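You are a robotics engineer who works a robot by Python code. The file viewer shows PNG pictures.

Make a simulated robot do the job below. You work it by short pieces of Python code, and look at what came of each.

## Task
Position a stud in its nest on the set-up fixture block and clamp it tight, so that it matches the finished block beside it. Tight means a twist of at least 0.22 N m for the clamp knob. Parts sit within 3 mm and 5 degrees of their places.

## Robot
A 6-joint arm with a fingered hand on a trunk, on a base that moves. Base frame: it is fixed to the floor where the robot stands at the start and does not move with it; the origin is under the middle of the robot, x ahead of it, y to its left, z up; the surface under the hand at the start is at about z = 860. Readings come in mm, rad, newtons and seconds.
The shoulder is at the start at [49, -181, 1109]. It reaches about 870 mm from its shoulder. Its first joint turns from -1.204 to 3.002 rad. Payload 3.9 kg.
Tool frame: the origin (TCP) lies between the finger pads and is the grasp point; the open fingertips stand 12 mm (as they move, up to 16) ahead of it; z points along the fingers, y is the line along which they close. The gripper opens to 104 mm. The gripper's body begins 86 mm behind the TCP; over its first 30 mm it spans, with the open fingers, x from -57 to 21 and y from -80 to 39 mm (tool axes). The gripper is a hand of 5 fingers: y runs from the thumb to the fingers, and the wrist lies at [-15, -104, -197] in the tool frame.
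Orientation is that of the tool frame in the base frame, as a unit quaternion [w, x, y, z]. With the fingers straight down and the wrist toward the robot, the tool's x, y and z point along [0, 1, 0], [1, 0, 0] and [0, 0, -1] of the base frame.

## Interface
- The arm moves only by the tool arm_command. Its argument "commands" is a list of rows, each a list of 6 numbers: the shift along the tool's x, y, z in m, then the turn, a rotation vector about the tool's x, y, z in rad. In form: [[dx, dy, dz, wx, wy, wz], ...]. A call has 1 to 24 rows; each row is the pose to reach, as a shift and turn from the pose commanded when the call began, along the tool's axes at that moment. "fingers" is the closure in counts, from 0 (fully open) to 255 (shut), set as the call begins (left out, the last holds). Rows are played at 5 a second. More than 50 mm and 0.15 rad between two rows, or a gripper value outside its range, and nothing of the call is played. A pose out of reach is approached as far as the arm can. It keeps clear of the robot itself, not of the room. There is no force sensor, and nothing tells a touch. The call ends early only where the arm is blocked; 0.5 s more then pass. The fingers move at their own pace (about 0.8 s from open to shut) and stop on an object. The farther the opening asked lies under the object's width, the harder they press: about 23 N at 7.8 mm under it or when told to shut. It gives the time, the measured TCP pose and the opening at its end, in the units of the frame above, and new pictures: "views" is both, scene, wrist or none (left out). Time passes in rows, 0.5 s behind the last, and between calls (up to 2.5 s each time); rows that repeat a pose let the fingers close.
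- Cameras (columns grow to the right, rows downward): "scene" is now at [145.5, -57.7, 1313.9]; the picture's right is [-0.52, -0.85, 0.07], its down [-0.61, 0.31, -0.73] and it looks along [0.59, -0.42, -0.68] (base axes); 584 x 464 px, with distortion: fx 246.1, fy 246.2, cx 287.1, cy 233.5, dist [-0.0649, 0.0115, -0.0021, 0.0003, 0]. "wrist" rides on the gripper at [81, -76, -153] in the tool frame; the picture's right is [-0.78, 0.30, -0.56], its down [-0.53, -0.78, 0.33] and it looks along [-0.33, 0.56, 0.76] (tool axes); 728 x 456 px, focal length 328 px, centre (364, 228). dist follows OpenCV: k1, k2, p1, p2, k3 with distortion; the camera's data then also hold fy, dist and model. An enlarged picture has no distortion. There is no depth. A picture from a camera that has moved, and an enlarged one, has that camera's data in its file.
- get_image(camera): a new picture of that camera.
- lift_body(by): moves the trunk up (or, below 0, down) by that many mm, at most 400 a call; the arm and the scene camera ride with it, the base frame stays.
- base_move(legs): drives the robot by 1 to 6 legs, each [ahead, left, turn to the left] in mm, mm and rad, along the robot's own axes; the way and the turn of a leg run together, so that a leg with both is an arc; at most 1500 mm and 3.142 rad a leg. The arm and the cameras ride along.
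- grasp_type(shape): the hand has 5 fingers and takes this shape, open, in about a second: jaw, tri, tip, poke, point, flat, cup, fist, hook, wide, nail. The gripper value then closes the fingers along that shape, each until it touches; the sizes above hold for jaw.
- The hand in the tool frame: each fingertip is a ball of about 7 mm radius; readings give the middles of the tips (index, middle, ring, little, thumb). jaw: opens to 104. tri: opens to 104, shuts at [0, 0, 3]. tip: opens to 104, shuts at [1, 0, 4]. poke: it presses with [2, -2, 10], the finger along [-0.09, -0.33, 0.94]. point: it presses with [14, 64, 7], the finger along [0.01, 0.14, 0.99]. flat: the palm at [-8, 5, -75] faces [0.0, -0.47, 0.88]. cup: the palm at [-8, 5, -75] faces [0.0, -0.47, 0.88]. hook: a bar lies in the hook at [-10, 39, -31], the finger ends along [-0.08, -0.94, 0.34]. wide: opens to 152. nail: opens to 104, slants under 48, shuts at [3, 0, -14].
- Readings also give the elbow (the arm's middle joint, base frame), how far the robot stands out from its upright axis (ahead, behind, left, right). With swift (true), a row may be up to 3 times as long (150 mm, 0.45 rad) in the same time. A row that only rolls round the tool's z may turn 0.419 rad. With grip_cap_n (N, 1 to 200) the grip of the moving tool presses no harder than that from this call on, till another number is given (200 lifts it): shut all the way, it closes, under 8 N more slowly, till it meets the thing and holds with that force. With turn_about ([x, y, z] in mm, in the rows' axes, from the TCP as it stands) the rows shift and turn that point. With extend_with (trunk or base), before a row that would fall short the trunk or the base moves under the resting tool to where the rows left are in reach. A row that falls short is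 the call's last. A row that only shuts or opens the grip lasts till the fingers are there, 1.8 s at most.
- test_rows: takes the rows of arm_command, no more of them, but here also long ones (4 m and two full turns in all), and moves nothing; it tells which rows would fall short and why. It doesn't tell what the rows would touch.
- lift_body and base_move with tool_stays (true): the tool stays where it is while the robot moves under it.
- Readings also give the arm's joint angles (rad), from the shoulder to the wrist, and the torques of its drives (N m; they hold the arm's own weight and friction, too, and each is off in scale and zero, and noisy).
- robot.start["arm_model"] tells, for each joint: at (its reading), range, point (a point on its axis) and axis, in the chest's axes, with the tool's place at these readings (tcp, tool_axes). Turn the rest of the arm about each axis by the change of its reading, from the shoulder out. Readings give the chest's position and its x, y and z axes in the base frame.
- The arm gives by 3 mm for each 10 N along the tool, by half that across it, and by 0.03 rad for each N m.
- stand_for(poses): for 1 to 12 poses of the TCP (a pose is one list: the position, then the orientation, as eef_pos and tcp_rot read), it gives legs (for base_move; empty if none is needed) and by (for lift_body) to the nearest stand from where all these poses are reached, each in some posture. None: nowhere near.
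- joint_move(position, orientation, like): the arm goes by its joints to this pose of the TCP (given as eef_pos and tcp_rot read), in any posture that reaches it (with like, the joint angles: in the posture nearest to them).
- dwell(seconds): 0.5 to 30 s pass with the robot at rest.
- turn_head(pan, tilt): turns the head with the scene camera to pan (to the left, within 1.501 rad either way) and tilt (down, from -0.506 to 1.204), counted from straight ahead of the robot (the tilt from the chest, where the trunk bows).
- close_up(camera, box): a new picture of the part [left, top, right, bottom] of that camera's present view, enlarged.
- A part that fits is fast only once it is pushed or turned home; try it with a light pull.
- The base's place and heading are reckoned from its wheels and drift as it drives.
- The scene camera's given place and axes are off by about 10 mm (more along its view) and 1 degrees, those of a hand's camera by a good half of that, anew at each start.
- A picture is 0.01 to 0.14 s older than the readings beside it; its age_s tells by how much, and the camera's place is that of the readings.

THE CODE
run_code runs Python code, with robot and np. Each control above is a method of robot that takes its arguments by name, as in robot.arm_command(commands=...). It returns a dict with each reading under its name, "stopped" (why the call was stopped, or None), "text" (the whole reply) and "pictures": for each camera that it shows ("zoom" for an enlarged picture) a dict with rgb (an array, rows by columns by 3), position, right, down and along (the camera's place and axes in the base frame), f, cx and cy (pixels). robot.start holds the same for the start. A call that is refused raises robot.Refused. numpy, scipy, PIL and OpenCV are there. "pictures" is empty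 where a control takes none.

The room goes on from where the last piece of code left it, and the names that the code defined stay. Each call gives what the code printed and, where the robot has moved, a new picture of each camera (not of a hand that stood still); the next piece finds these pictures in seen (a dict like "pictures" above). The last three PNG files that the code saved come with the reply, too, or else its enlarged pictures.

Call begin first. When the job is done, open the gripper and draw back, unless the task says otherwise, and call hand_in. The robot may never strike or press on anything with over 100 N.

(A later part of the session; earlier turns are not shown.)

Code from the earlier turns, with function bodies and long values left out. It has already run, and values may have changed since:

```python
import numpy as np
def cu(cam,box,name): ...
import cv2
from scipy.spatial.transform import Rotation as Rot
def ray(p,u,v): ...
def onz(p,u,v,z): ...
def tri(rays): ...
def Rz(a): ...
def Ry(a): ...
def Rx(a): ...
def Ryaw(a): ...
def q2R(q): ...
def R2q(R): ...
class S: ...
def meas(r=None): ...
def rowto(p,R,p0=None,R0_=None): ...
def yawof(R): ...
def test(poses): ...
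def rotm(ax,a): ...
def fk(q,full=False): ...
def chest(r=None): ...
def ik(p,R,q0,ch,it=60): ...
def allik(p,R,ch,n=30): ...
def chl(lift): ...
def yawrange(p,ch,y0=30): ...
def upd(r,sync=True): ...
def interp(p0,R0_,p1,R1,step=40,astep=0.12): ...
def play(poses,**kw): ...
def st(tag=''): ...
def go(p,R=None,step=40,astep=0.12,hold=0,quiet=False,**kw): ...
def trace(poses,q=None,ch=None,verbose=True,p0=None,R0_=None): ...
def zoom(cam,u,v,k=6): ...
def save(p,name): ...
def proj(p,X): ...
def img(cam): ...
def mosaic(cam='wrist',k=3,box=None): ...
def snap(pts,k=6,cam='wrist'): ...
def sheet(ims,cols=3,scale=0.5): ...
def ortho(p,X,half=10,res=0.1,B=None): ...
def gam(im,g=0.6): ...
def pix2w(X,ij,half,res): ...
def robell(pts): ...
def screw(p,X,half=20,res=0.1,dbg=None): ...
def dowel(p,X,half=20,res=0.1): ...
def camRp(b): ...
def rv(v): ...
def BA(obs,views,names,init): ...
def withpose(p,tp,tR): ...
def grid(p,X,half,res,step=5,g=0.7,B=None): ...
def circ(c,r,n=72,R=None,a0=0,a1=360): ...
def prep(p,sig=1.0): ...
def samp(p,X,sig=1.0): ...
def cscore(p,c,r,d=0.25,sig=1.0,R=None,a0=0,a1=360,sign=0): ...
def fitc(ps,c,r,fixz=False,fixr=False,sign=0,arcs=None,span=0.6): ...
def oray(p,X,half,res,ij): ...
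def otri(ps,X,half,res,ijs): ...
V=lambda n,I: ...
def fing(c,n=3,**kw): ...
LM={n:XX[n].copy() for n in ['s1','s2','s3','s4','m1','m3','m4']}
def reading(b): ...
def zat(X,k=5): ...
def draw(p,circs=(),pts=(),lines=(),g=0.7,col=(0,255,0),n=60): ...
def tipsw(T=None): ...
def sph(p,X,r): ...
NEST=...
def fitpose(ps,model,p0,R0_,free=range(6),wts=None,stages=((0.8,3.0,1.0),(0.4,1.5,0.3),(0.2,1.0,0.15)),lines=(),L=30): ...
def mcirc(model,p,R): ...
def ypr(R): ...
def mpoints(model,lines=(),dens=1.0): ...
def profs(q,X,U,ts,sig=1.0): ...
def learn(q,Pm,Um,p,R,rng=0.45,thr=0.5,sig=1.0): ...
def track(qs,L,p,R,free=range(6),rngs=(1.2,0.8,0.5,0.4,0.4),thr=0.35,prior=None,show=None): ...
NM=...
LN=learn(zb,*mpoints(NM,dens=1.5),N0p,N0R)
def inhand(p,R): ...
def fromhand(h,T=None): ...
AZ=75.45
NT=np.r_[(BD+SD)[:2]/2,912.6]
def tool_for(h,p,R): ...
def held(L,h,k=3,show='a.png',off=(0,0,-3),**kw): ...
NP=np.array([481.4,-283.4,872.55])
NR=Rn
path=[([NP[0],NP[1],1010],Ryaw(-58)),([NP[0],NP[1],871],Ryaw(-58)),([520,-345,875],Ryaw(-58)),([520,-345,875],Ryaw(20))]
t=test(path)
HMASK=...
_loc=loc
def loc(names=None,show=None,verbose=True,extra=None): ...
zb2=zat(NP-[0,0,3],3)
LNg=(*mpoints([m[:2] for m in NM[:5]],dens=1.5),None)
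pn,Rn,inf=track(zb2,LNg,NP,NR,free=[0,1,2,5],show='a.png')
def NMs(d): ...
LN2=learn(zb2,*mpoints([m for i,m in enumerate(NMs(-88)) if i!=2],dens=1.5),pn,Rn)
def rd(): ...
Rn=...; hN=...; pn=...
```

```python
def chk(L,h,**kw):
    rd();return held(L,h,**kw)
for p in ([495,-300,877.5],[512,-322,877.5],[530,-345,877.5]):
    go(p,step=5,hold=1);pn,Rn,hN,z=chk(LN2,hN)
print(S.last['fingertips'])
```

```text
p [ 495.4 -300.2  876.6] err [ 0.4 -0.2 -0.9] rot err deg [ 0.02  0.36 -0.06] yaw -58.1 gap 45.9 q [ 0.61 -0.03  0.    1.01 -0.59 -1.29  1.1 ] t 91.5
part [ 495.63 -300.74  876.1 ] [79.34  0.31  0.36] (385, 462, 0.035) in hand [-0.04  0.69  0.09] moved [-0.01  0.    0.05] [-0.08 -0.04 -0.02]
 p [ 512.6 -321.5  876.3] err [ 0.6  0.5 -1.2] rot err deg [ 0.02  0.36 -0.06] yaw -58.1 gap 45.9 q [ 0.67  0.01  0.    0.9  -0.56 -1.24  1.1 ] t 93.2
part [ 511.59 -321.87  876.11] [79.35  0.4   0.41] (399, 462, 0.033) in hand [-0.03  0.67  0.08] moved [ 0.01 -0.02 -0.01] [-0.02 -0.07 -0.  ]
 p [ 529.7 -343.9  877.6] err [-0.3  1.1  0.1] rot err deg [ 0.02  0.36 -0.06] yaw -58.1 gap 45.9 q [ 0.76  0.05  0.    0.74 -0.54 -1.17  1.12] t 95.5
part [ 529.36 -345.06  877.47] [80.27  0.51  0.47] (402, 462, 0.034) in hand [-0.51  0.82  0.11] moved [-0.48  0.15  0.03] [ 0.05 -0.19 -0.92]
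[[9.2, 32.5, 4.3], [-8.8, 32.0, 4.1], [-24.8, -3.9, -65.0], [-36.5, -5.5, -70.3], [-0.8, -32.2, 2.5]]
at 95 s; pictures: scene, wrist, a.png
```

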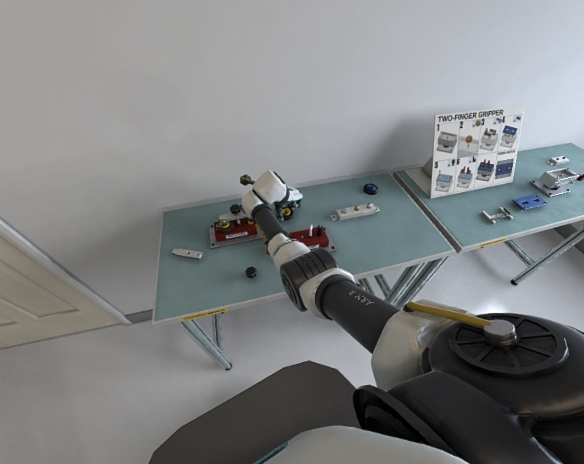

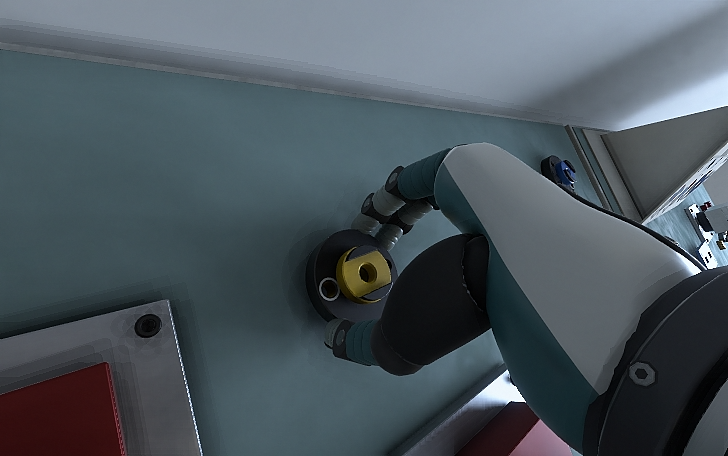

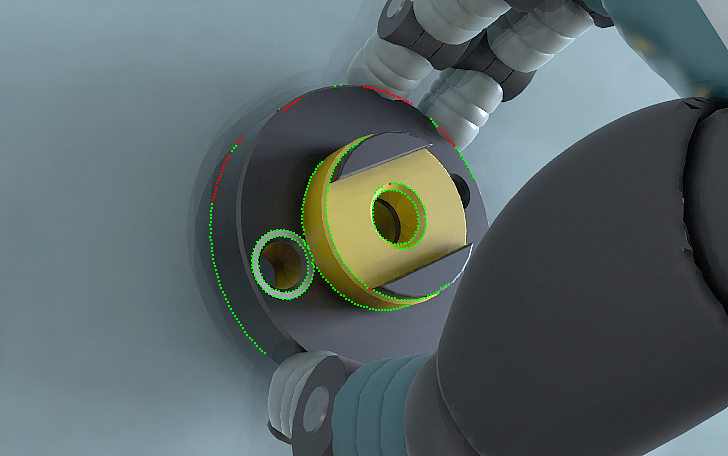

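```python
for p in ([520,-385,877],[530,-345,877],[520,-385,877],[530,-345,877]):
    go(p,step=22,hold=0,quiet=True);print(S.last['finger_gap'],S.last['fingertips'])
    pn,Rn,hN,z=chk(LN2,hN)
    if S.last['finger_gap']<43: break
```

```text
45.9 [[10.0, 32.6, 3.8], [-8.8, 32.0, 4.1], [-24.8, -3.9, -65.0], [-36.5, -5.5, -70.3], [-0.8, -32.2, 2.5]]
part [ 518.36 -384.66  874.73] [80.27  0.27  0.44] (406, 462, 0.032) in hand [-0.38  0.74  0.03] moved [ 0.12 -0.08 -0.09] [-0.03  0.18  0.1 ]
45.9 [[10.0, 32.6, 3.8], [-8.8, 32.0, 4.1], [-24.8, -3.9, -65.0], [-36.5, -5.5, -70.3], [-0.8, -32.2, 2.5]]
part [ 528.18 -344.79  874.32] [80.14  0.48  0.53] (398, 462, 0.033) in hand [-0.41  0.79  0.15] moved [-0.02  0.04  0.12] [-0.01 -0.11  0.1 ]
46.7 [[8.4, 33.1, 4.6], [-9.3, 31.9, 3.0], [-24.8, -3.9, -65.0], [-36.5, -5.5, -70.3], [1.0, -31.3, 2.3]]
part [ 519.34 -385.53  876.48] [78.66  0.51  0.58] (375, 462, 0.032) in hand [0.23 0.66 0.16] moved [ 0.64 -0.13  0.01] [-0.14 -0.19  1.52]
45.8 [[7.4, 31.6, 3.6], [-8.8, 32.2, 4.1], [-24.8, -3.9, -65.0], [-36.5, -5.5, -70.3], [-0.5, -32.1, 3.4]]
part [ 529.31 -344.02  876.99] [79.42  0.47  0.58] (402, 462, 0.034) in hand [-0.19  0.71  0.24] moved [-0.42  0.05  0.08] [ 0.06  0.15 -0.77]
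at 99 s; pictures: scene, wrist, a.png
```

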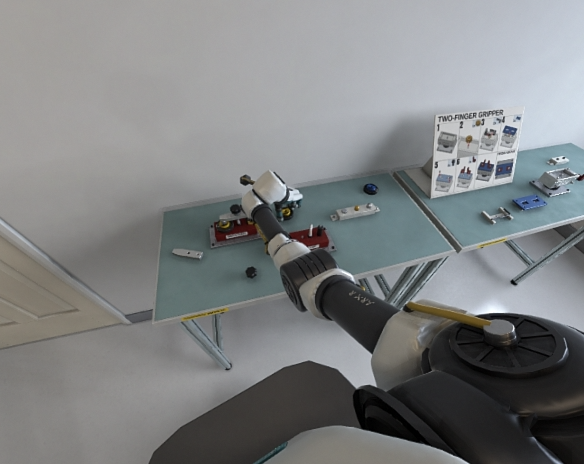

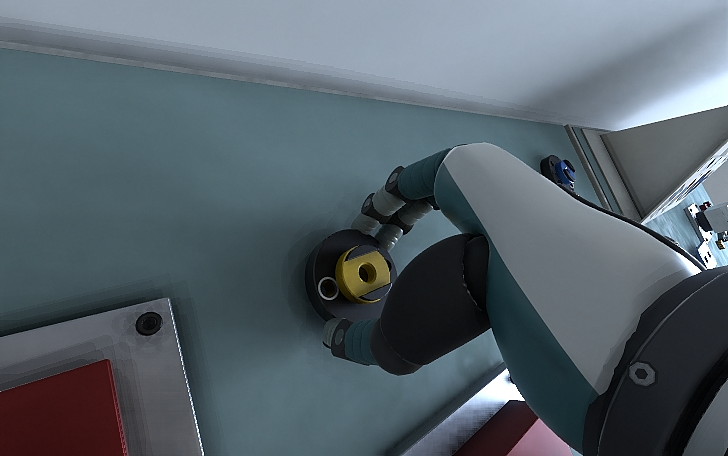

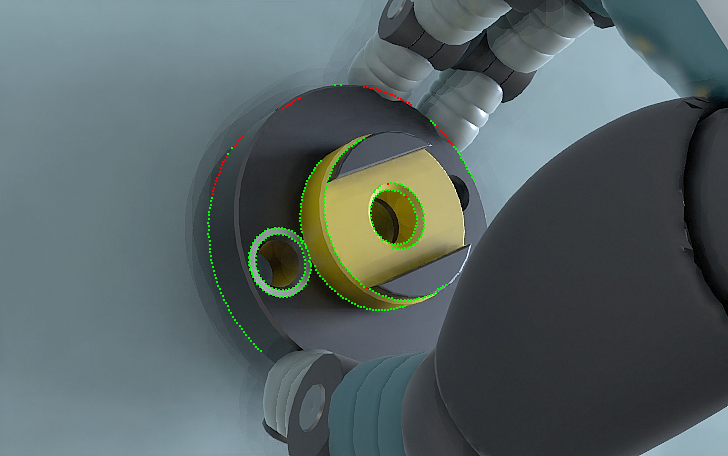

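```python
r=fing(160,4,grip_cap_n=11);print(r['finger_gap'],r['fingertips'])
pn,Rn,hN,z=chk(LN2,hN)
for p in ([520,-385,877],[530,-345,877])*4:
    go(p,step=22,hold=0,quiet=True);print(S.last['finger_gap'],S.last['fingertips'])
    pn,Rn,hN,z=chk(LN2,hN)
    if S.last['finger_gap']<43: break
```

```text
48.6 [[8.6, 31.9, 3.5], [-7.6, 32.8, 3.8], [-24.8, -3.9, -65.0], [-36.5, -5.5, -70.3], [0.0, -33.7, 2.5]]
part [ 529.08 -343.87  876.61] [80.09  0.35  0.41] (400, 462, 0.002) in hand [-0.1   0.49  0.41] moved [ 0.09 -0.22  0.17] [ 0.08  0.19 -0.66]
49.1 [[8.6, 31.9, 3.5], [-7.6, 32.8, 3.8], [-24.8, -3.9, -65.0], [-36.5, -5.5, -70.3], [0.0, -33.7, 2.5]]
part [ 519.37 -384.86  877.45] [79.61  0.34  0.23] (377, 462, 0.034) in hand [0.2  0.38 0.37] moved [ 0.3  -0.11 -0.05] [0.23 0.03 0.48]
49.2 [[8.6, 31.9, 3.5], [-8.8, 31.3, 3.8], [-24.8, -3.9, -65.0], [-36.5, -5.5, -70.3], [0.0, -33.7, 2.5]]
part [ 528.37 -346.61  878.29] [78.72  0.45  0.3 ] (400, 462, 0.032) in hand [-0.05  0.5   0.43] moved [-0.25  0.12  0.06] [-0.05 -0.03  0.83]
49.2 [[8.6, 31.9, 3.5], [-7.6, 32.7, 3.8], [-24.8, -3.9, -65.0], [-36.5, -5.5, -70.3], [0.0, -33.7, 2.5]]
part [ 519.91 -386.32  877.46] [79.83  0.26  0.21] (382, 462, 0.03) in hand [-0.05  0.39  0.34] moved [-0.   -0.11 -0.09] [-0.01  0.11 -1.07]
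49.2 [[8.6, 31.9, 3.5], [-7.6, 32.7, 3.8], [-24.8, -3.9, -65.0], [-36.5, -5.5, -70.3], [0.0, -33.7, 2.5]]
part [ 529.44 -346.04  876.39] [79.82  0.58  0.35] (394, 462, 0.035) in hand [-0.17  0.44  0.48] moved [-0.12  0.05  0.14] [ 0.06 -0.19 -0.02]
49.2 [[8.6, 31.9, 3.5], [-7.6, 32.7, 3.8], [-24.8, -3.9, -65.0], [-36.5, -5.5, -70.3], [0.0, -33.7, 2.5]]
part [ 520.7  -384.83  878.21] [79.86  0.49  0.24] (388, 462, 0.03) in hand [-0.15  0.42  0.46] moved [ 0.02 -0.02 -0.03] [-0.02  0.05 -0.03]
49.1 [[8.6, 31.9, 3.5], [-8.1, 31.9, 3.6], [-24.8, -3.9, -65.0], [-36.5, -5.5, -70.3], [0.0, -33.7, 2.5]]
part [ 531.46 -344.98  875.9 ] [79.04  0.27  0.49] (397, 462, 0.034) in hand [0.19 0.31 0.67] moved [ 0.33 -0.11  0.22] [-0.34  0.06  0.72]
49.1 [[8.6, 31.9, 3.5], [-8.1, 31.9, 3.6], [-24.8, -3.9, -65.0], [-36.5, -5.5, -70.3], [0.0, -33.7, 2.5]]
part [ 520.44 -383.75  876.53] [79.12  0.03  0.52] (367, 462, 0.034) in hand [0.3  0.25 0.56] moved [ 0.11 -0.06 -0.11] [-0.08  0.16  0.01]
49.0 [[8.2, 32.9, 4.5], [-8.9, 31.8, 4.8], [-24.8, -3.9, -65.0], [-36.5, -5.5, -70.3], [0.0, -33.7, 2.5]]
part [ 530.18 -344.34  876.  ] [79.1   0.1   0.58] (377, 462, 0.034) in hand [0.2  0.34 0.73] moved [-0.1   0.09  0.17] [-0.03 -0.04 -0.03]
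at 107 s; pictures: scene, wrist, a.png
```

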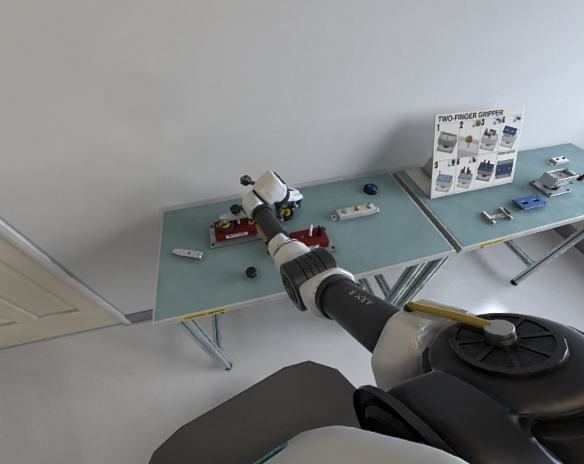

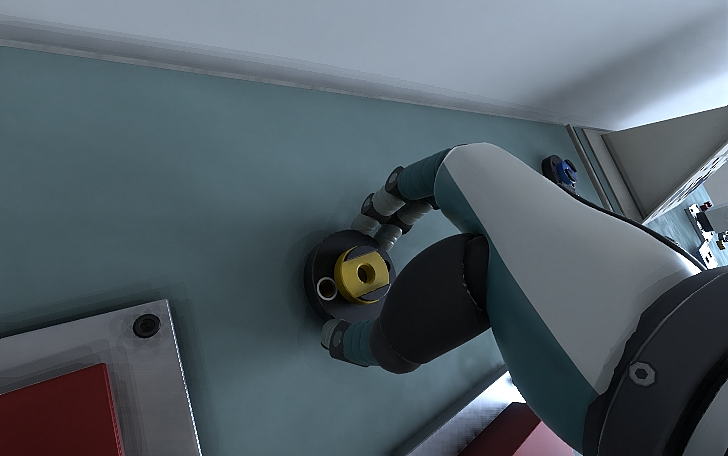

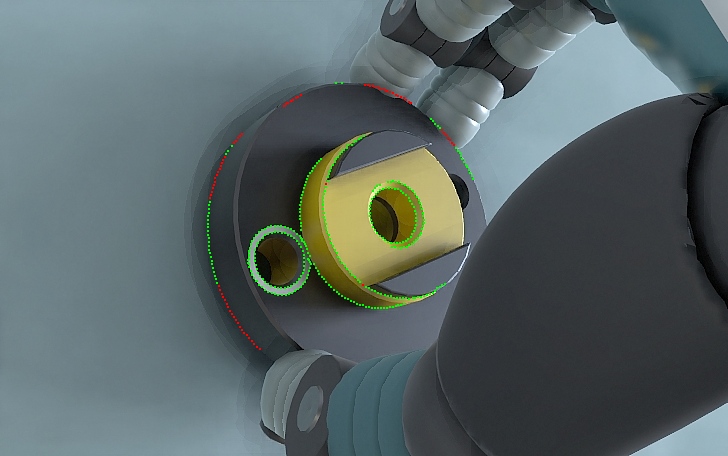

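```python
go([497,-345,877],step=10)
go([497,-345,872.3],step=2,hold=2)
pn,Rn,hN,z=chk(LN2,hN,show=None)
fing(100,2);fing(75,2)
pn,Rn,hN,z=chk(LN2,hN,show=None)
go([497,-345,915],step=12)
go([497,-345,915],Ryaw(29),hold=2)
loc()
z=zat(pn,3.5)
pn,Rn,inf=track(z,LN,[pn[0],pn[1],872.55],Rz(ypr(Rn)[0]),free=[0,1,5],rngs=(2.5,1.5,1,0.5,0.4),show='a.png');print(pn,ypr(Rn),inf)
```

```text
p [ 496.9 -345.   877.6] err [-0.1  0.   0.6] rot err deg [-0.09  0.33 -0.06] yaw -58.1 gap 48.9 q [ 0.62  0.05  0.    0.99 -0.51 -1.26  1.06] t 108.8
 p [ 499.  -344.7  873.5] err [2.  0.3 1.2] rot err deg [-0.09  0.33 -0.06] yaw -58.1 gap 48.9 q [ 0.62  0.05  0.    0.97 -0.52 -1.25  1.07] t 109.8
part [ 497.96 -344.82  872.07] [79.74  0.04  0.2 ] (418, 462, 0.034) in hand [-0.11  0.46  0.67] moved [-0.31  0.12 -0.06] [ 0.31  0.18 -0.65]
part [ 497.11 -344.79  872.67] [79.73 -0.06  0.1 ] (457, 462, 0.025) in hand [0.24 0.5  0.67] moved [0.35 0.04 0.  ] [0.06 0.18 0.02]
 p [ 496.2 -345.   915.1] err [-0.8  0.   0.1] rot err deg [-0.09  0.33 -0.06] yaw -58.1 gap 76.6 q [ 0.63  0.06  0.    1.09 -0.5  -1.36  1.  ] t 113.6
 p [ 496.9 -344.6  915.5] err [-0.1  0.4  0.5] rot err deg [0.16 0.04 0.07] yaw 29.1 gap 76.6 q [ 0.63  0.36  0.    1.2   0.69 -1.32 -0.64] t 116.8
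loc [ 495.91 -344.28  915.88] -cmd [-1.09  0.72  0.88] rot-cmd [0.18 0.03 0.03] -read [-1.01  0.35 -0.45] {'s2': 0.01, 'm3': 0.04, 'm4': 0.05}
[ 496.88 -344.45  872.55] [79.13  0.    0.  ] (426, 476, 0.038)
at 117 s; pictures: scene, wrist, a.png
```

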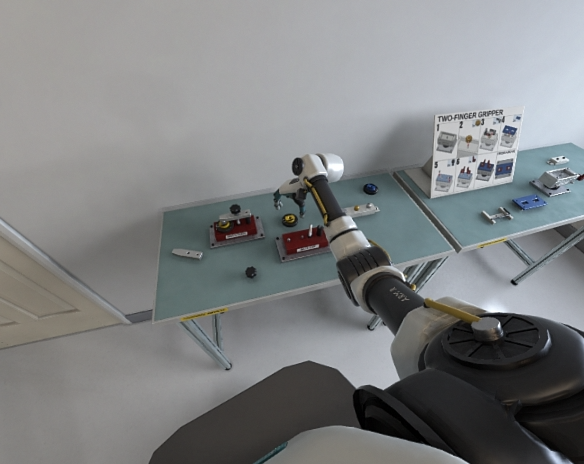

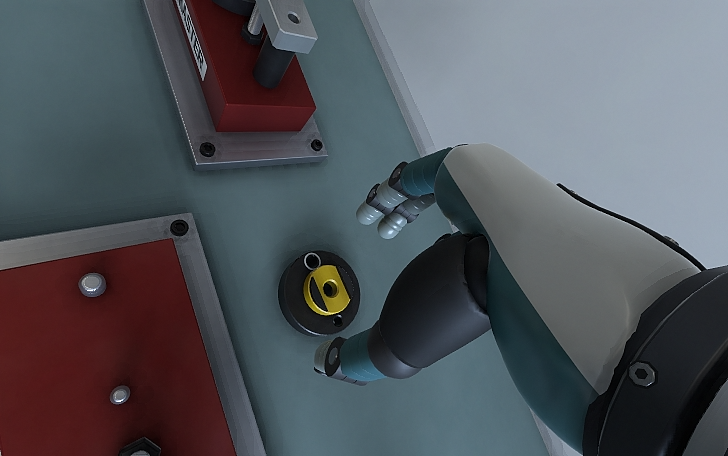

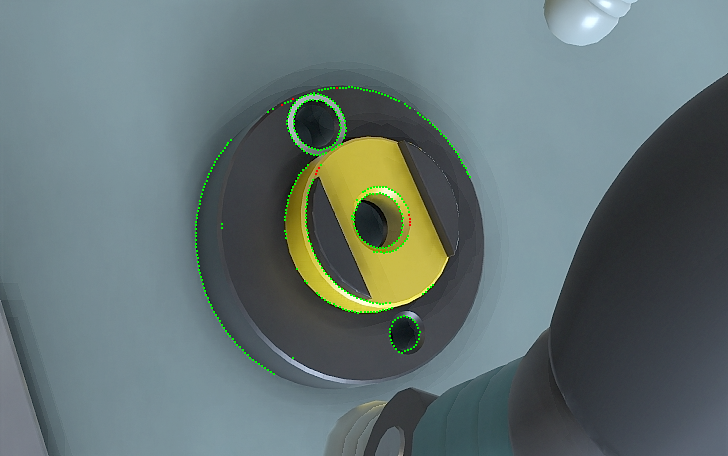

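```python
NP,NR=pn.copy(),Rn.copy()
go([NP[0]+0.8,NP[1]-0.5,885],step=12)
go([NP[0]+0.8,NP[1]-0.5,873],step=4,hold=2)
loc();print(inhand(NP,NR)[0])
e=np.r_[NP[:2],871.8]-S.T[0]
go(S.p+e*0.8,hold=2);loc();hN=inhand(NP,NR);print(hN[0])
zb=zat(NP-[0,0,3],3);p_,R_,inf=track(zb,LN,NP,NR,free=[0,1,5]);print(p_,ypr(R_),inf)
LN=learn(zb,*mpoints(NM,dens=1.5),p_,R_);hN=inhand(p_,R_)
for c in [108,160]:
    r=fing(c,3,grip_cap_n=13);print(c,r['finger_gap'],r['fingertips'])
pn,Rn,hN,z=chk(LN,hN)
go(S.p+[0,0,6],step=2,hold=1)
pn,Rn,hN,z=chk(LN,hN)
```

```text
p [ 497.8 -345.4  887.5] err [ 0.12 -0.45  2.5 ] rot err deg [ 0.27  0.24 -0.18] yaw 28.8 gap 76.6 q [ 0.63  0.35  0.    1.11  0.69 -1.25 -0.69] t 117.8
 p [ 497.3 -344.4  873.6] err [-0.38  0.55  0.6 ] rot err deg [ 0.27  0.24 -0.18] yaw 28.8 gap 76.6 q [ 0.64  0.34  0.    1.06  0.69 -1.21 -0.72] t 118.8
loc [ 496.71 -344.58  873.18] -cmd [-0.97  0.37  0.18] rot-cmd [ 0.25  0.18 -0.11] -read [-0.24 -0.14 -0.18] {'m3': 0.03, 'm4': 0.02}
[0.03 0.22 0.63]
 p [ 497.2 -344.2  873.6] err [-0.62  0.65  1.7 ] rot err deg [ 0.12  0.2  -0.18] yaw 28.8 gap 76.6 q [ 0.64  0.34  0.    1.06  0.69 -1.21 -0.72] t 119.5
loc [ 496.68 -344.36  873.29] -cmd [-1.15  0.49  1.39] rot-cmd [ 0.17  0.16 -0.11] -read [-0.24 -0.02 -0.11] {'m3': 0.01, 'm4': 0.01}
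[-0.18  0.14  0.74]
[ 496.91 -344.48  872.55] [79.12  0.    0.  ] (463, 476, 0.03)
108 60.3 [[8.5, 37.2, 3.9], [-7.9, 36.7, 4.0], [-25.6, -6.8, -54.7], [-36.2, -7.8, -62.0], [0.3, -38.0, 3.3]]
160 49.7 [[9.4, 31.8, 4.9], [-9.1, 32.5, 3.0], [-23.9, -5.8, -64.6], [-35.9, -7.2, -68.7], [0.5, -33.8, 1.7]]
part [ 496.84 -344.54  872.65] [79.44  0.01 -0.1 ] (434, 460, 0.03) in hand [-0.17 -0.3   0.55] moved [ 0.06 -0.45 -0.19] [-0.03  0.01 -0.35]
 p [ 496.6 -345.5  876.9] err [-1.22 -0.65 -1.  ] rot err deg [ 0.17  0.3  -0.02] yaw 29.0 gap 49.4 q [ 0.63  0.34  0.    1.08  0.69 -1.23 -0.7 ] t 123.6
part [ 496.27 -345.92  876.31] [79.89 -0.13  0.18] (421, 460, 0.031) in hand [-0.21 -0.42  0.75] moved [-0.04 -0.12  0.21] [-0.07 -0.22 -0.3 ]
at 124 s; pictures: scene, wrist, a.png
```

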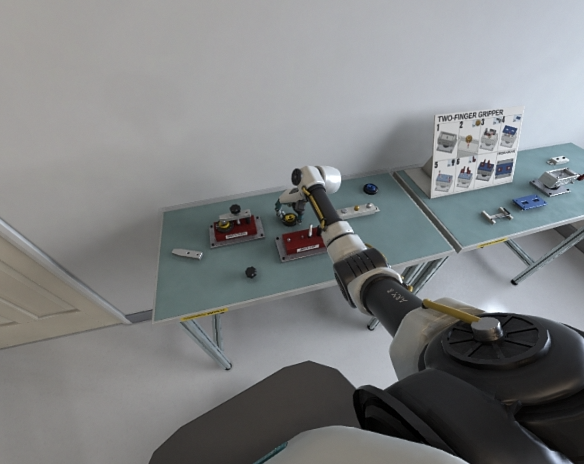

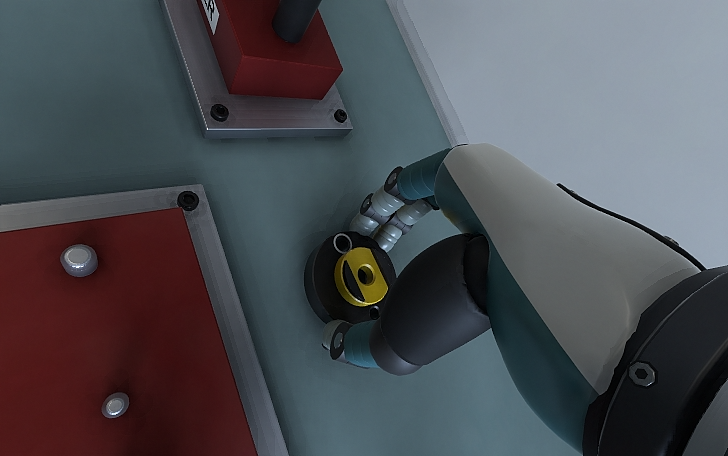

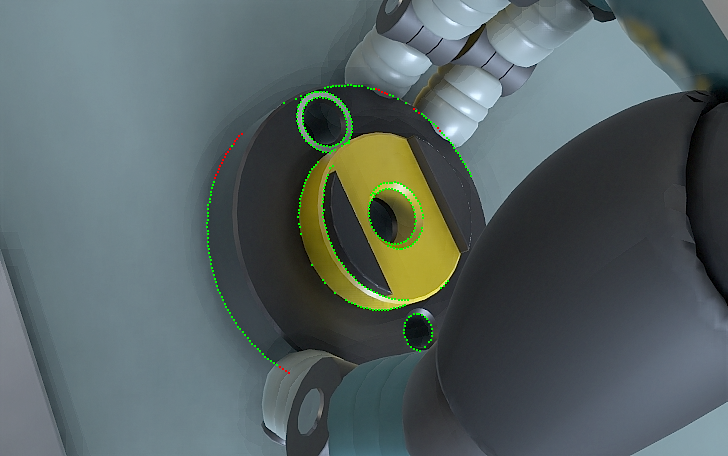

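```python
go(S.p+[0,0,-5.5],step=2,hold=1)
fing(100,3)
Rt=S.R@Rx(-1.0)
print('thumb z change',(Rt@[0,-35,3]-S.R@[0,-35,3])[2])
go(S.p+[0,0,-2.6],Rt,hold=2);loc()
p_,R_,inf=track(zat(NP-[0,0,3],3),LN,NP,NR,free=[0,1,5],rngs=(2,1.2,0.8,0.5,0.4));print(p_,ypr(R_),inf);hN=inhand(p_,R_);print(hN[0],tipsw()[[0,1,4]],S.last['joint torques'])
```

```text
p [ 498.4 -344.3  872.7] err [0.58 0.55 0.3 ] rot err deg [ 0.26 -0.02 -0.18] yaw 28.8 gap 49.6 q [ 0.64  0.34  0.    1.06  0.69 -1.21 -0.72] t 124.6
thumb z change -0.6103773107740964
 p [ 497.8 -345.7  872. ] err [-0.02 -0.85  2.2 ] rot err deg [ 0.09  0.27 -0.08] yaw 28.9 gap 63.9 q [ 0.63  0.34  0.    1.06  0.7  -1.2  -0.72] t 127.0
loc [ 497.16 -344.46  872.59] -cmd [-0.66  0.38  2.79] rot-cmd [ 0.1   0.22 -0.05] -read [-0.49  0.19  0.71] {'s2': 0.28, 'm3': 0.2, 'm4': 0.08}
[ 496.65 -345.27  872.55] [78.88  0.    0.  ] (443, 460, 0.033)
[-0.46 -0.84  0.03] [[ 526.8  -317.54  868.6 ]
 [ 535.41 -333.12  869.14]
 [ 462.21 -362.98  868.9 ]] [15.93, 4.92, -0.44, 5.54, -0.48, 0.42, -0.1]
at 127 s; pictures: scene, wrist, 409_zoom.png, 410_zoom.png, 411_zoom.png
```

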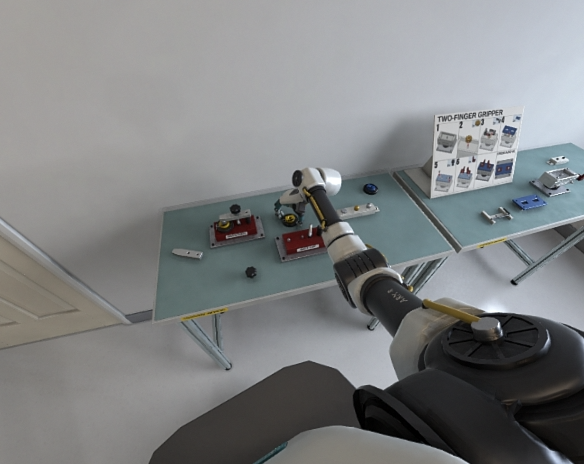

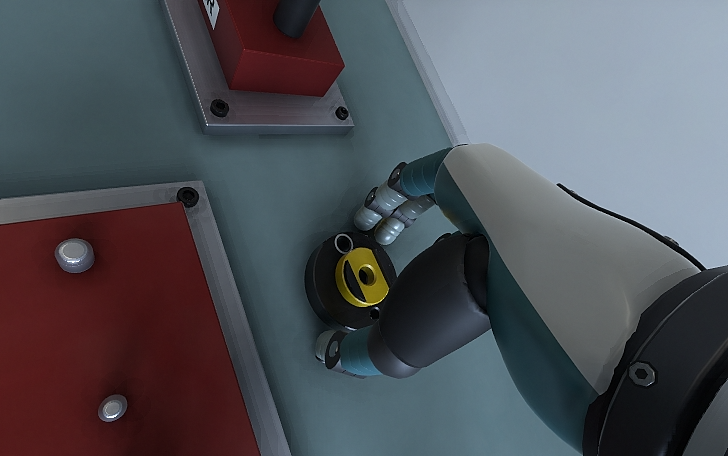

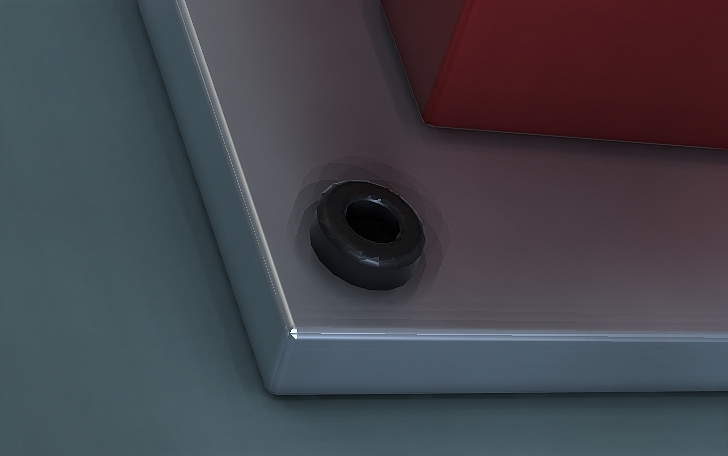

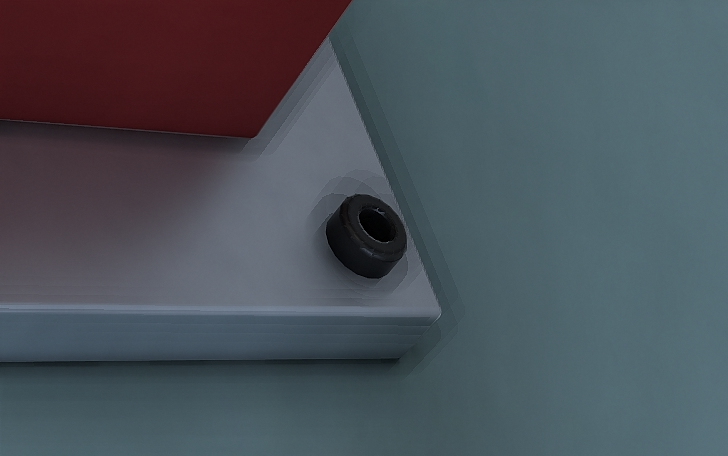

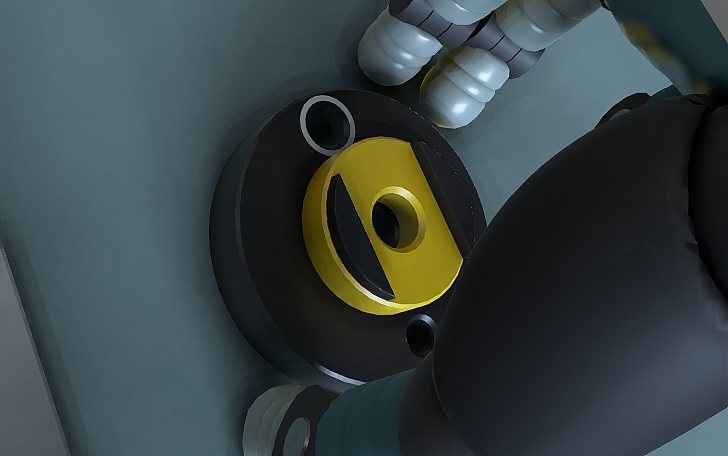

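```python
go(S.p+[0,0,0.7],hold=0)
r=fing(160,4,grip_cap_n=13);print(r['finger_gap'],r['fingertips'])
pn,Rn,hN,z=chk(LN,hN)
go(S.p+[0,0,9],step=2,hold=1)
pn,Rn,hN,z=chk(LN,hN);print(S.last['fingertips'])
```

```text
p [ 496.8 -344.1  872.5] err [-1.02  0.75  2.  ] rot err deg [ 0.09  0.27 -0.08] yaw 28.9 gap 61.7 q [ 0.63  0.34  0.    1.07  0.7  -1.2  -0.72] t 127.6
50.0 [[7.6, 31.9, 4.3], [-8.4, 32.2, 4.5], [-24.7, -7.1, -62.1], [-36.4, -6.7, -69.0], [0.4, -33.6, 3.2]]
part [ 496.92 -346.21  872.06] [78.97  0.09 -0.09] (437, 460, 0.03) in hand [-0.23 -0.21 -0.36] moved [ 0.23  0.63 -0.39] [-0.21  0.17 -0.15]
 p [ 498.2 -345.9  880.6] err [ 0.38 -1.05  1.1 ] rot err deg [ 0.07  0.01 -0.08] yaw 28.9 gap 49.2 q [ 0.62  0.35  0.    1.1   0.7  -1.22 -0.7 ] t 130.6
part [ 498.47 -345.47  880.55] [79.31 -0.43 -0.25] (430, 460, 0.004) in hand [-0.3   0.33 -0.04] moved [-0.08  0.54  0.32] [-0.16 -0.1  -0.33]
[[8.2, 32.1, 4.1], [-8.8, 33.3, 4.7], [-25.4, -5.2, -64.9], [-37.4, -5.8, -70.2], [0.3, -32.9, 3.0]]
at 131 s; pictures: scene, wrist, a.png
```

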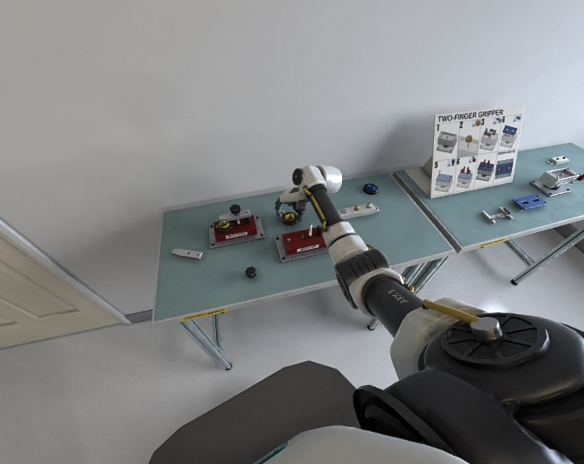

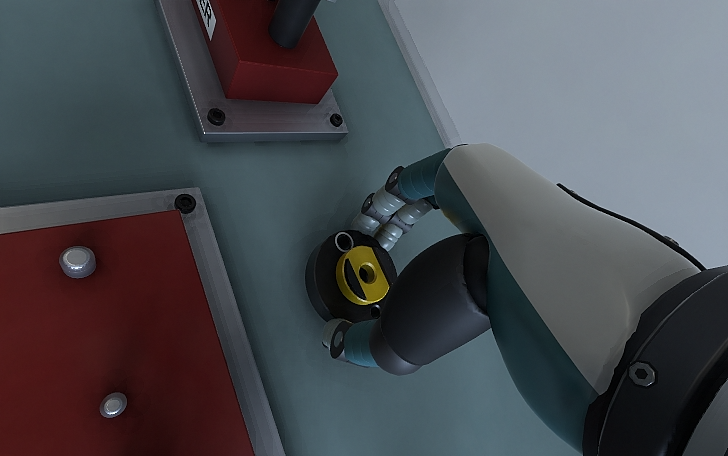

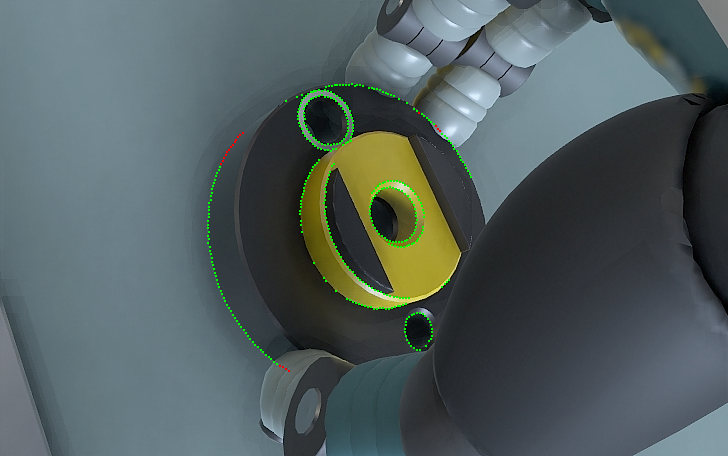

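```python
def carry(h,L,pts,R,step=8,gapmin=44,**kw):
    for p in pts:
        tp,tR=tool_for(h,p,R);go(tp,tR,step=step,astep=0.03,quiet=True)
        pn,Rn,h2,z=chk(L,h,**kw)
        if S.last['finger_gap']<gapmin or np.abs(h2[0]-h[0]).max()>1.2: print('CHECK GRIP');return h2,False
        h=h2
    return h,True
hN,ok=carry(hN,LN,[[480,-312,882],[478,-305,930],[435,-301,930],[NT[0],NT[1],930]],Rz(AZ))
if ok:
    fing(160,2);loc();pn,Rn,hN,z=held(LN,hN);print('err',pn-NT,ypr(Rn)-[AZ,0,0])
```

```text
part [ 480.87 -312.12  881.54] [75.6  -0.14  0.11] (430, 460, 0.003) in hand [-0.31  0.36  0.  ] moved [-0.01  0.03  0.04] [-0.05 -0.03 -0.07]
part [ 478.96 -304.26  931.56] [75.66 -0.1   0.11] (431, 460, 0.028) in hand [-0.32  0.37  0.04] moved [-0.01  0.02  0.04] [-0.    0.01  0.01]
part [ 434.57 -300.09  930.41] [75.64  0.26 -0.24] (376, 460, 0.031) in hand [-0.33  0.38  0.07] moved [-0.01  0.    0.03] [ 0.01  0.02 -0.01]
part [ 391.12 -302.11  929.17] [75.62  0.27 -0.33] (361, 460, 0.027) in hand [-0.31  0.35  0.04] moved [ 0.02 -0.02 -0.03] [ 0.02  0.06 -0.01]
loc [ 389.58 -302.39  929.87] -cmd [-0.05  1.85 -0.2 ] rot-cmd [0.26 0.22 0.17] -read [ 0.39 -0.48 -0.1 ] {'s1': 0.03, 's2': 0.03, 'm3': 0.04}
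part [ 390.04 -302.51  929.82] [75.63  0.24 -0.3 ] (360, 460, 0.003) in hand [-0.31  0.36  0.05] moved [-0.01  0.01  0.01] [-0.02 -0.01 -0.  ]
err [-0.07  1.87 17.22] [ 0.18  0.24 -0.3 ]
at 138 s; pictures: scene, wrist, a.png
```

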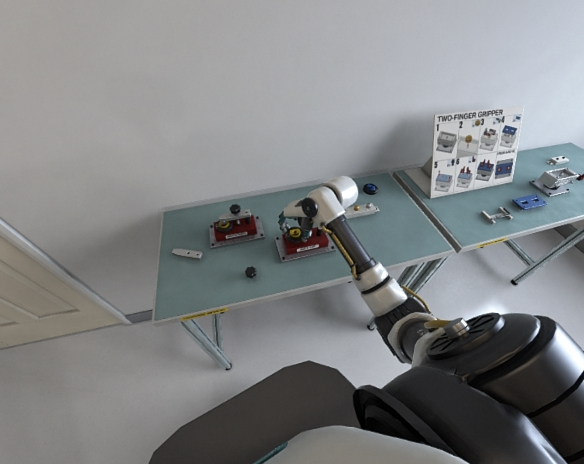

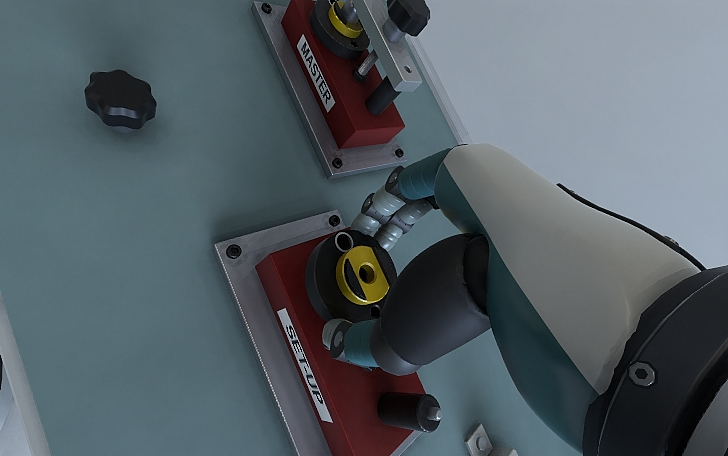

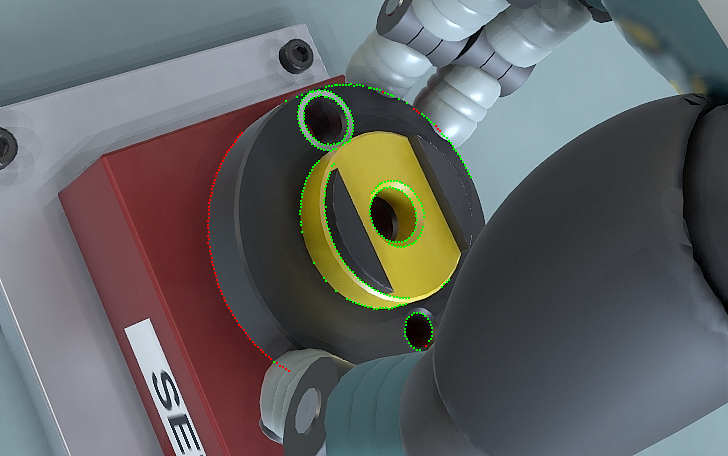

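```python
def servo(L,h,target,Rt,gain=1.0,rgain=0.8,names=None,hold=2,step=2,pn=None,Rn=None,**kw):
    "one correction from the last measured part pose"
    pn,Rn=fromhand(h)
    dR=rv(rgain*Rot.from_matrix(Rt@Rn.T).as_rotvec())
    d=np.array(target)-pn;d[:2]*=gain
    arm=S.R@h[0]
    go(S.p+d+arm-dR@arm,dR@S.R,step=step,hold=hold,quiet=True)
    loc(names);pn,Rn,h,z=held(L,h,**kw)
    print('   ERR',pn-target,ypr(Rn)-ypr(Rt),'gap',S.last['finger_gap'],'tq',S.last['joint torques'])
    return h
LMS=['s1','s2','m1','m3','m4']
hN=servo(LN,hN,NT+[0,0,14],Rz(AZ),names=LMS)
hN=servo(LN,hN,NT+[0,0,11],Rz(AZ),names=LMS,gain=0.8,rgain=0.5)
```

```text
loc [ 389.92 -304.63  926.07] -cmd [ 0.21  1.47 -0.77] rot-cmd [0.26 0.12 0.36] -read [-0.45  0.59 -0.25] {'s1': 0.06, 's2': 0.03, 'm3': 0.01, 'm4': 0.02}
part [ 390.37 -304.76  926.03] [75.68 -0.04 -0.07] (359, 460, 0.03) in hand [-0.31  0.36  0.05] moved [ 0.   -0.01 -0.  ] [ 0.01  0.01 -0.  ]
   ERR [ 0.26 -0.38 -0.57] [ 0.23 -0.04 -0.07] gap 49.2 tq [13.02, 6.19, -0.43, 7.33, -0.54, 0.91, 0.0]
loc [ 388.89 -304.7   924.83] -cmd [-0.61  1.1   0.42] rot-cmd [ 0.36  0.15 -0.04] -read [-0.    0.37 -0.11] {'s1': 0.05, 's2': 0.04, 'm3': 0.03, 'm4': 0.03}
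part [ 389.35 -304.83  924.78] [75.17  0.   -0.13] (362, 460, 0.028) in hand [-0.31  0.36  0.05] moved [-0.    0.    0.01] [-0.01 -0.   -0.  ]
   ERR [-0.76 -0.45  1.18] [-0.28  0.   -0.13] gap 49.2 tq [12.44, 6.14, -0.52, 7.15, -0.53, 0.88, -0.01]
at 140 s; pictures: scene, wrist, a.png
```

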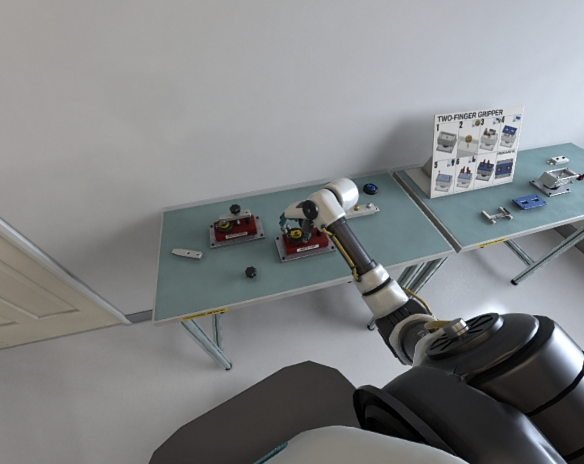

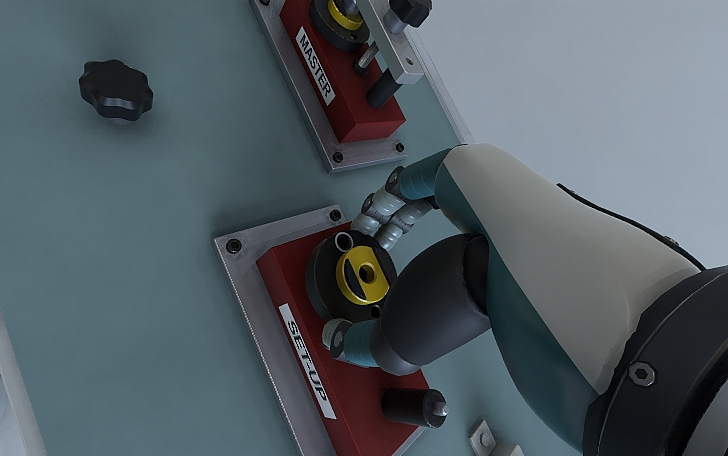

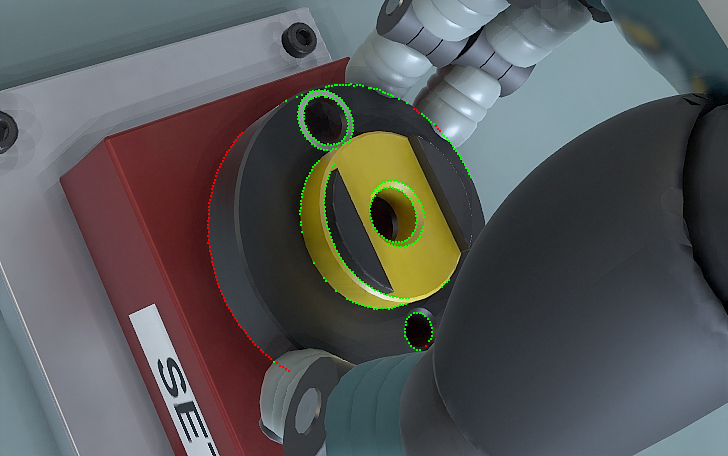

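```python
hN=servo(LN,hN,NT+[0,0,8.5],Rz(AZ),names=LMS,gain=0.6,rgain=0.4,step=1.3)
pn,Rn=fromhand(hN)
if np.linalg.norm((pn-NT)[:2])<1.2 and abs(ypr(Rn)[1:]).max()<1:
    hN=servo(LN,hN,NT+[0,0,5],Rz(AZ),names=LMS,gain=0.5,rgain=0.3,step=1.3)
```

```text
loc [ 388.31 -304.58  921.62] -cmd [-1.65  0.95  0.89] rot-cmd [ 0.37  0.12 -0.14] -read [-0.12  0.17  0.09] {'s1': 0.05, 's2': 0.04, 'm3': 0.02, 'm4': 0.01}
part [ 388.76 -304.72  921.57] [75.15 -0.01 -0.06] (361, 460, 0.031) in hand [-0.31  0.36  0.05] moved [-0.   -0.01 -0.  ] [ 0.02 -0.03  0.03]
   ERR [-1.35 -0.34  0.47] [-0.3  -0.01 -0.06] gap 49.2 tq [12.18, 6.77, -0.38, 7.19, -0.51, 0.89, -0.01]
at 141 s; pictures: scene, wrist, a.png
```

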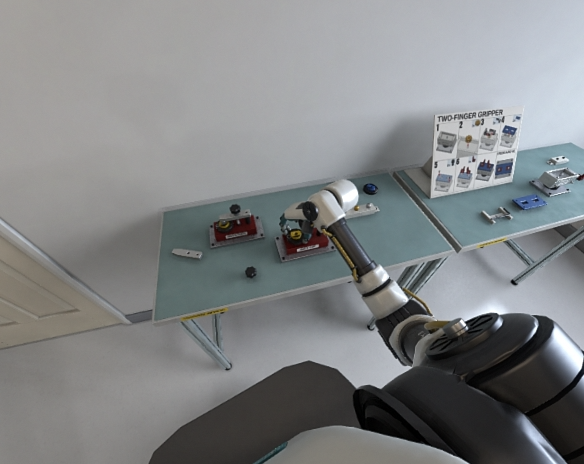

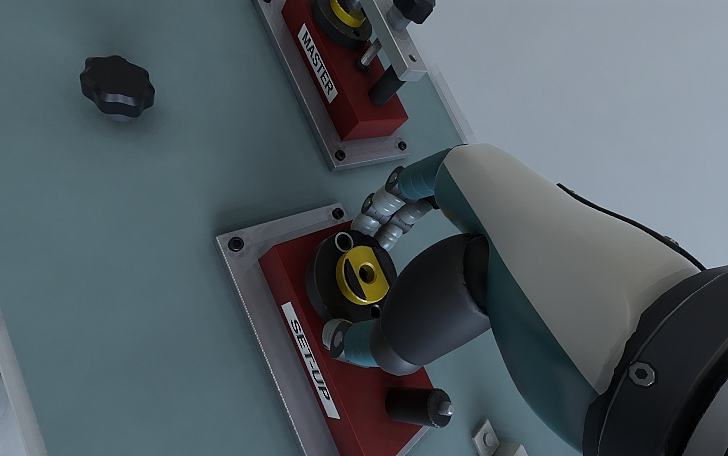

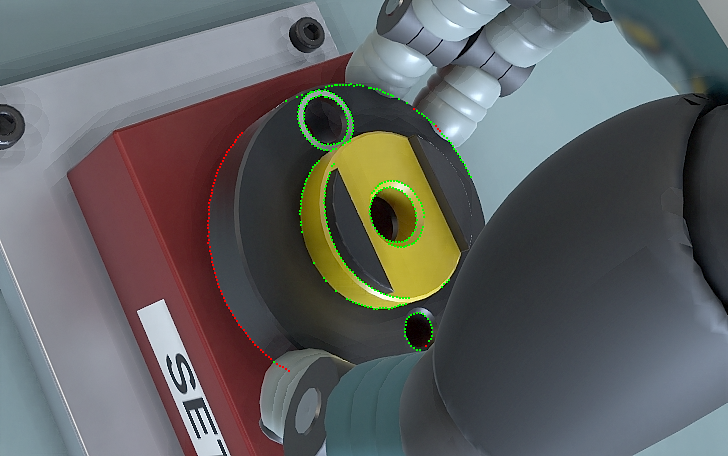

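```python
for dz in [8.7,7.0,5.0]:
    hN=servo(LN,hN,NT+[0,0,dz],Rz(AZ),names=LMS,gain=0.8,rgain=0.3,step=1.0)
    pn,Rn=fromhand(hN)
    if np.linalg.norm((pn-NT)[:2])>1.2 or abs(ypr(Rn)[1:]).max()>1: break
```

```text
loc [ 390.16 -304.12  921.86] -cmd [-0.87  1.14  1.39] rot-cmd [ 0.36  0.19 -0.24] -read [ 0.08  1.09 -0.17] {'s1': 0.05, 's2': 0.04, 'm3': 0.01, 'm4': 0.01}
part [ 390.6  -304.25  921.82] [75.16  0.06 -0.05] (360, 460, 0.031) in hand [-0.31  0.35  0.04] moved [ 0.01 -0.01 -0.01] [-0.    0.01 -0.01]
   ERR [0.49 0.13 0.52] [-0.29  0.06 -0.05] gap 49.2 tq [12.62, 6.54, -0.55, 7.23, -0.48, 0.93, -0.01]
loc [ 389.63 -304.29  918.37] -cmd [-1.01  1.08  0.13] rot-cmd [-0.18 -0.04  0.11] -read [-0.07  0.01  0.33] {'s1': 0.0, 's2': 0.03, 'm3': 0.03, 'm4': 0.02}
part [ 390.13 -304.4   918.29] [75.51 -0.18  0.46] (360, 460, 0.03) in hand [-0.32  0.4   0.09] moved [-0.01  0.05  0.05] [-0.01  0.05  0.09]
   ERR [ 0.02 -0.02 -1.31] [ 0.06 -0.18  0.46] gap 49.2 tq [12.19, 6.43, -0.44, 7.12, -0.56, 0.85, -0.01]
loc [ 389.68 -304.13  917.85] -cmd [-0.95  1.22  0.29] rot-cmd [-0.31 -0.04  0.17] -read [ 0.04  0.84 -0.05] {'s1': 0.04, 's2': 0.04, 'm3': 0.03, 'm4': 0.05}
part [ 390.12 -304.23  917.76] [75.51 -0.14  0.51] (357, 460, 0.031) in hand [-0.29  0.35  0.1 ] moved [ 0.03 -0.05  0.  ] [ 0.01 -0.06  0.04]
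   ERR [0.01 0.14 0.16] [ 0.06 -0.14  0.51] gap 49.2 tq [12.99, 6.09, -0.52, 7.13, -0.56, 0.96, -0.05]
at 143 s; pictures: scene, wrist, a.png
```

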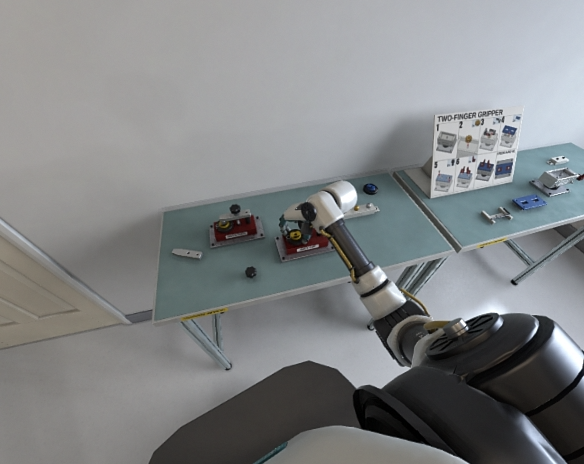

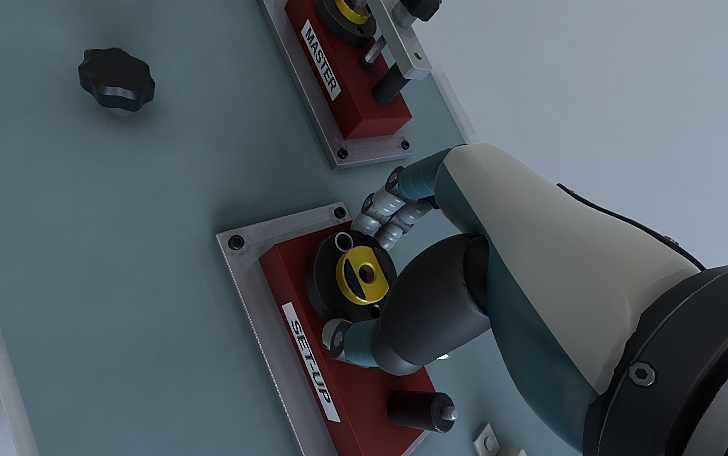

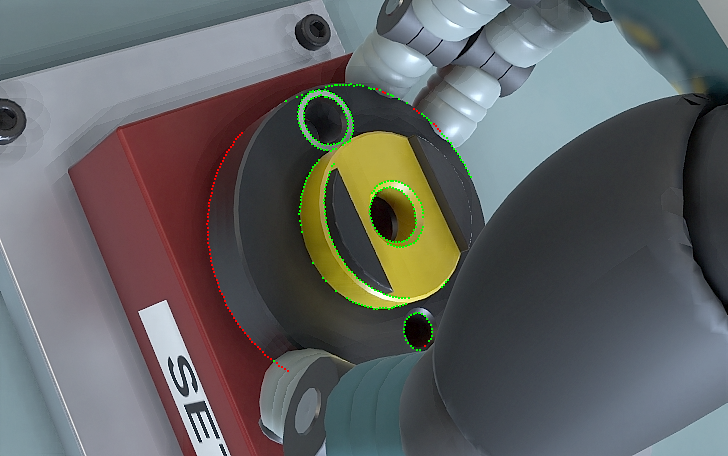

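```python
for dz in [2.0,-0.8]:
    hN=servo(LN,hN,NT+[0,0,dz],Rz(AZ),names=LMS,gain=0.5,rgain=0.3,step=1.0)
```

```text
loc [ 390.26 -304.29  915.57] -cmd [-0.36  1.13  1.17] rot-cmd [ 0.11 -0.19  0.12] -read [-0.45  0.31 -0.61] {'s1': 0.05, 's2': 0.04, 'm3': 0.02, 'm4': 0.03}
part [ 390.44 -304.28  915.47] [74.97 -0.11 -0.07] (363, 460, 0.034) in hand [-0.07  0.16  0.1 ] moved [ 0.22 -0.19  0.  ] [0.13 0.07 0.48]
   ERR [0.32 0.1  0.87] [-0.48 -0.11 -0.07] gap 49.2 tq [13.63, 5.79, -0.59, 7.11, -0.46, 1.27, -0.06]
loc [ 390.06 -304.8   912.13] -cmd [-0.4   0.67  1.4 ] rot-cmd [ 0.07 -0.18 -0.01] -read [-0.98  1.01 -0.26] {'s1': 0.06, 's2': 0.05, 'm3': 0.02, 'm4': 0.03}
part [ 390.29 -304.52  912.36] [74.99 -0.   -0.06] (366, 460, 0.034) in hand [ 0.16  0.33 -0.23] moved [ 0.22  0.17 -0.33] [ 0.04  0.07 -0.  ]
   ERR [ 0.18 -0.14  0.56] [-0.46 -0.   -0.06] gap 49.2 tq [10.55, 6.65, -0.48, 5.15, -0.66, 0.39, -0.11]
at 147 s; pictures: scene, wrist, a.png
```

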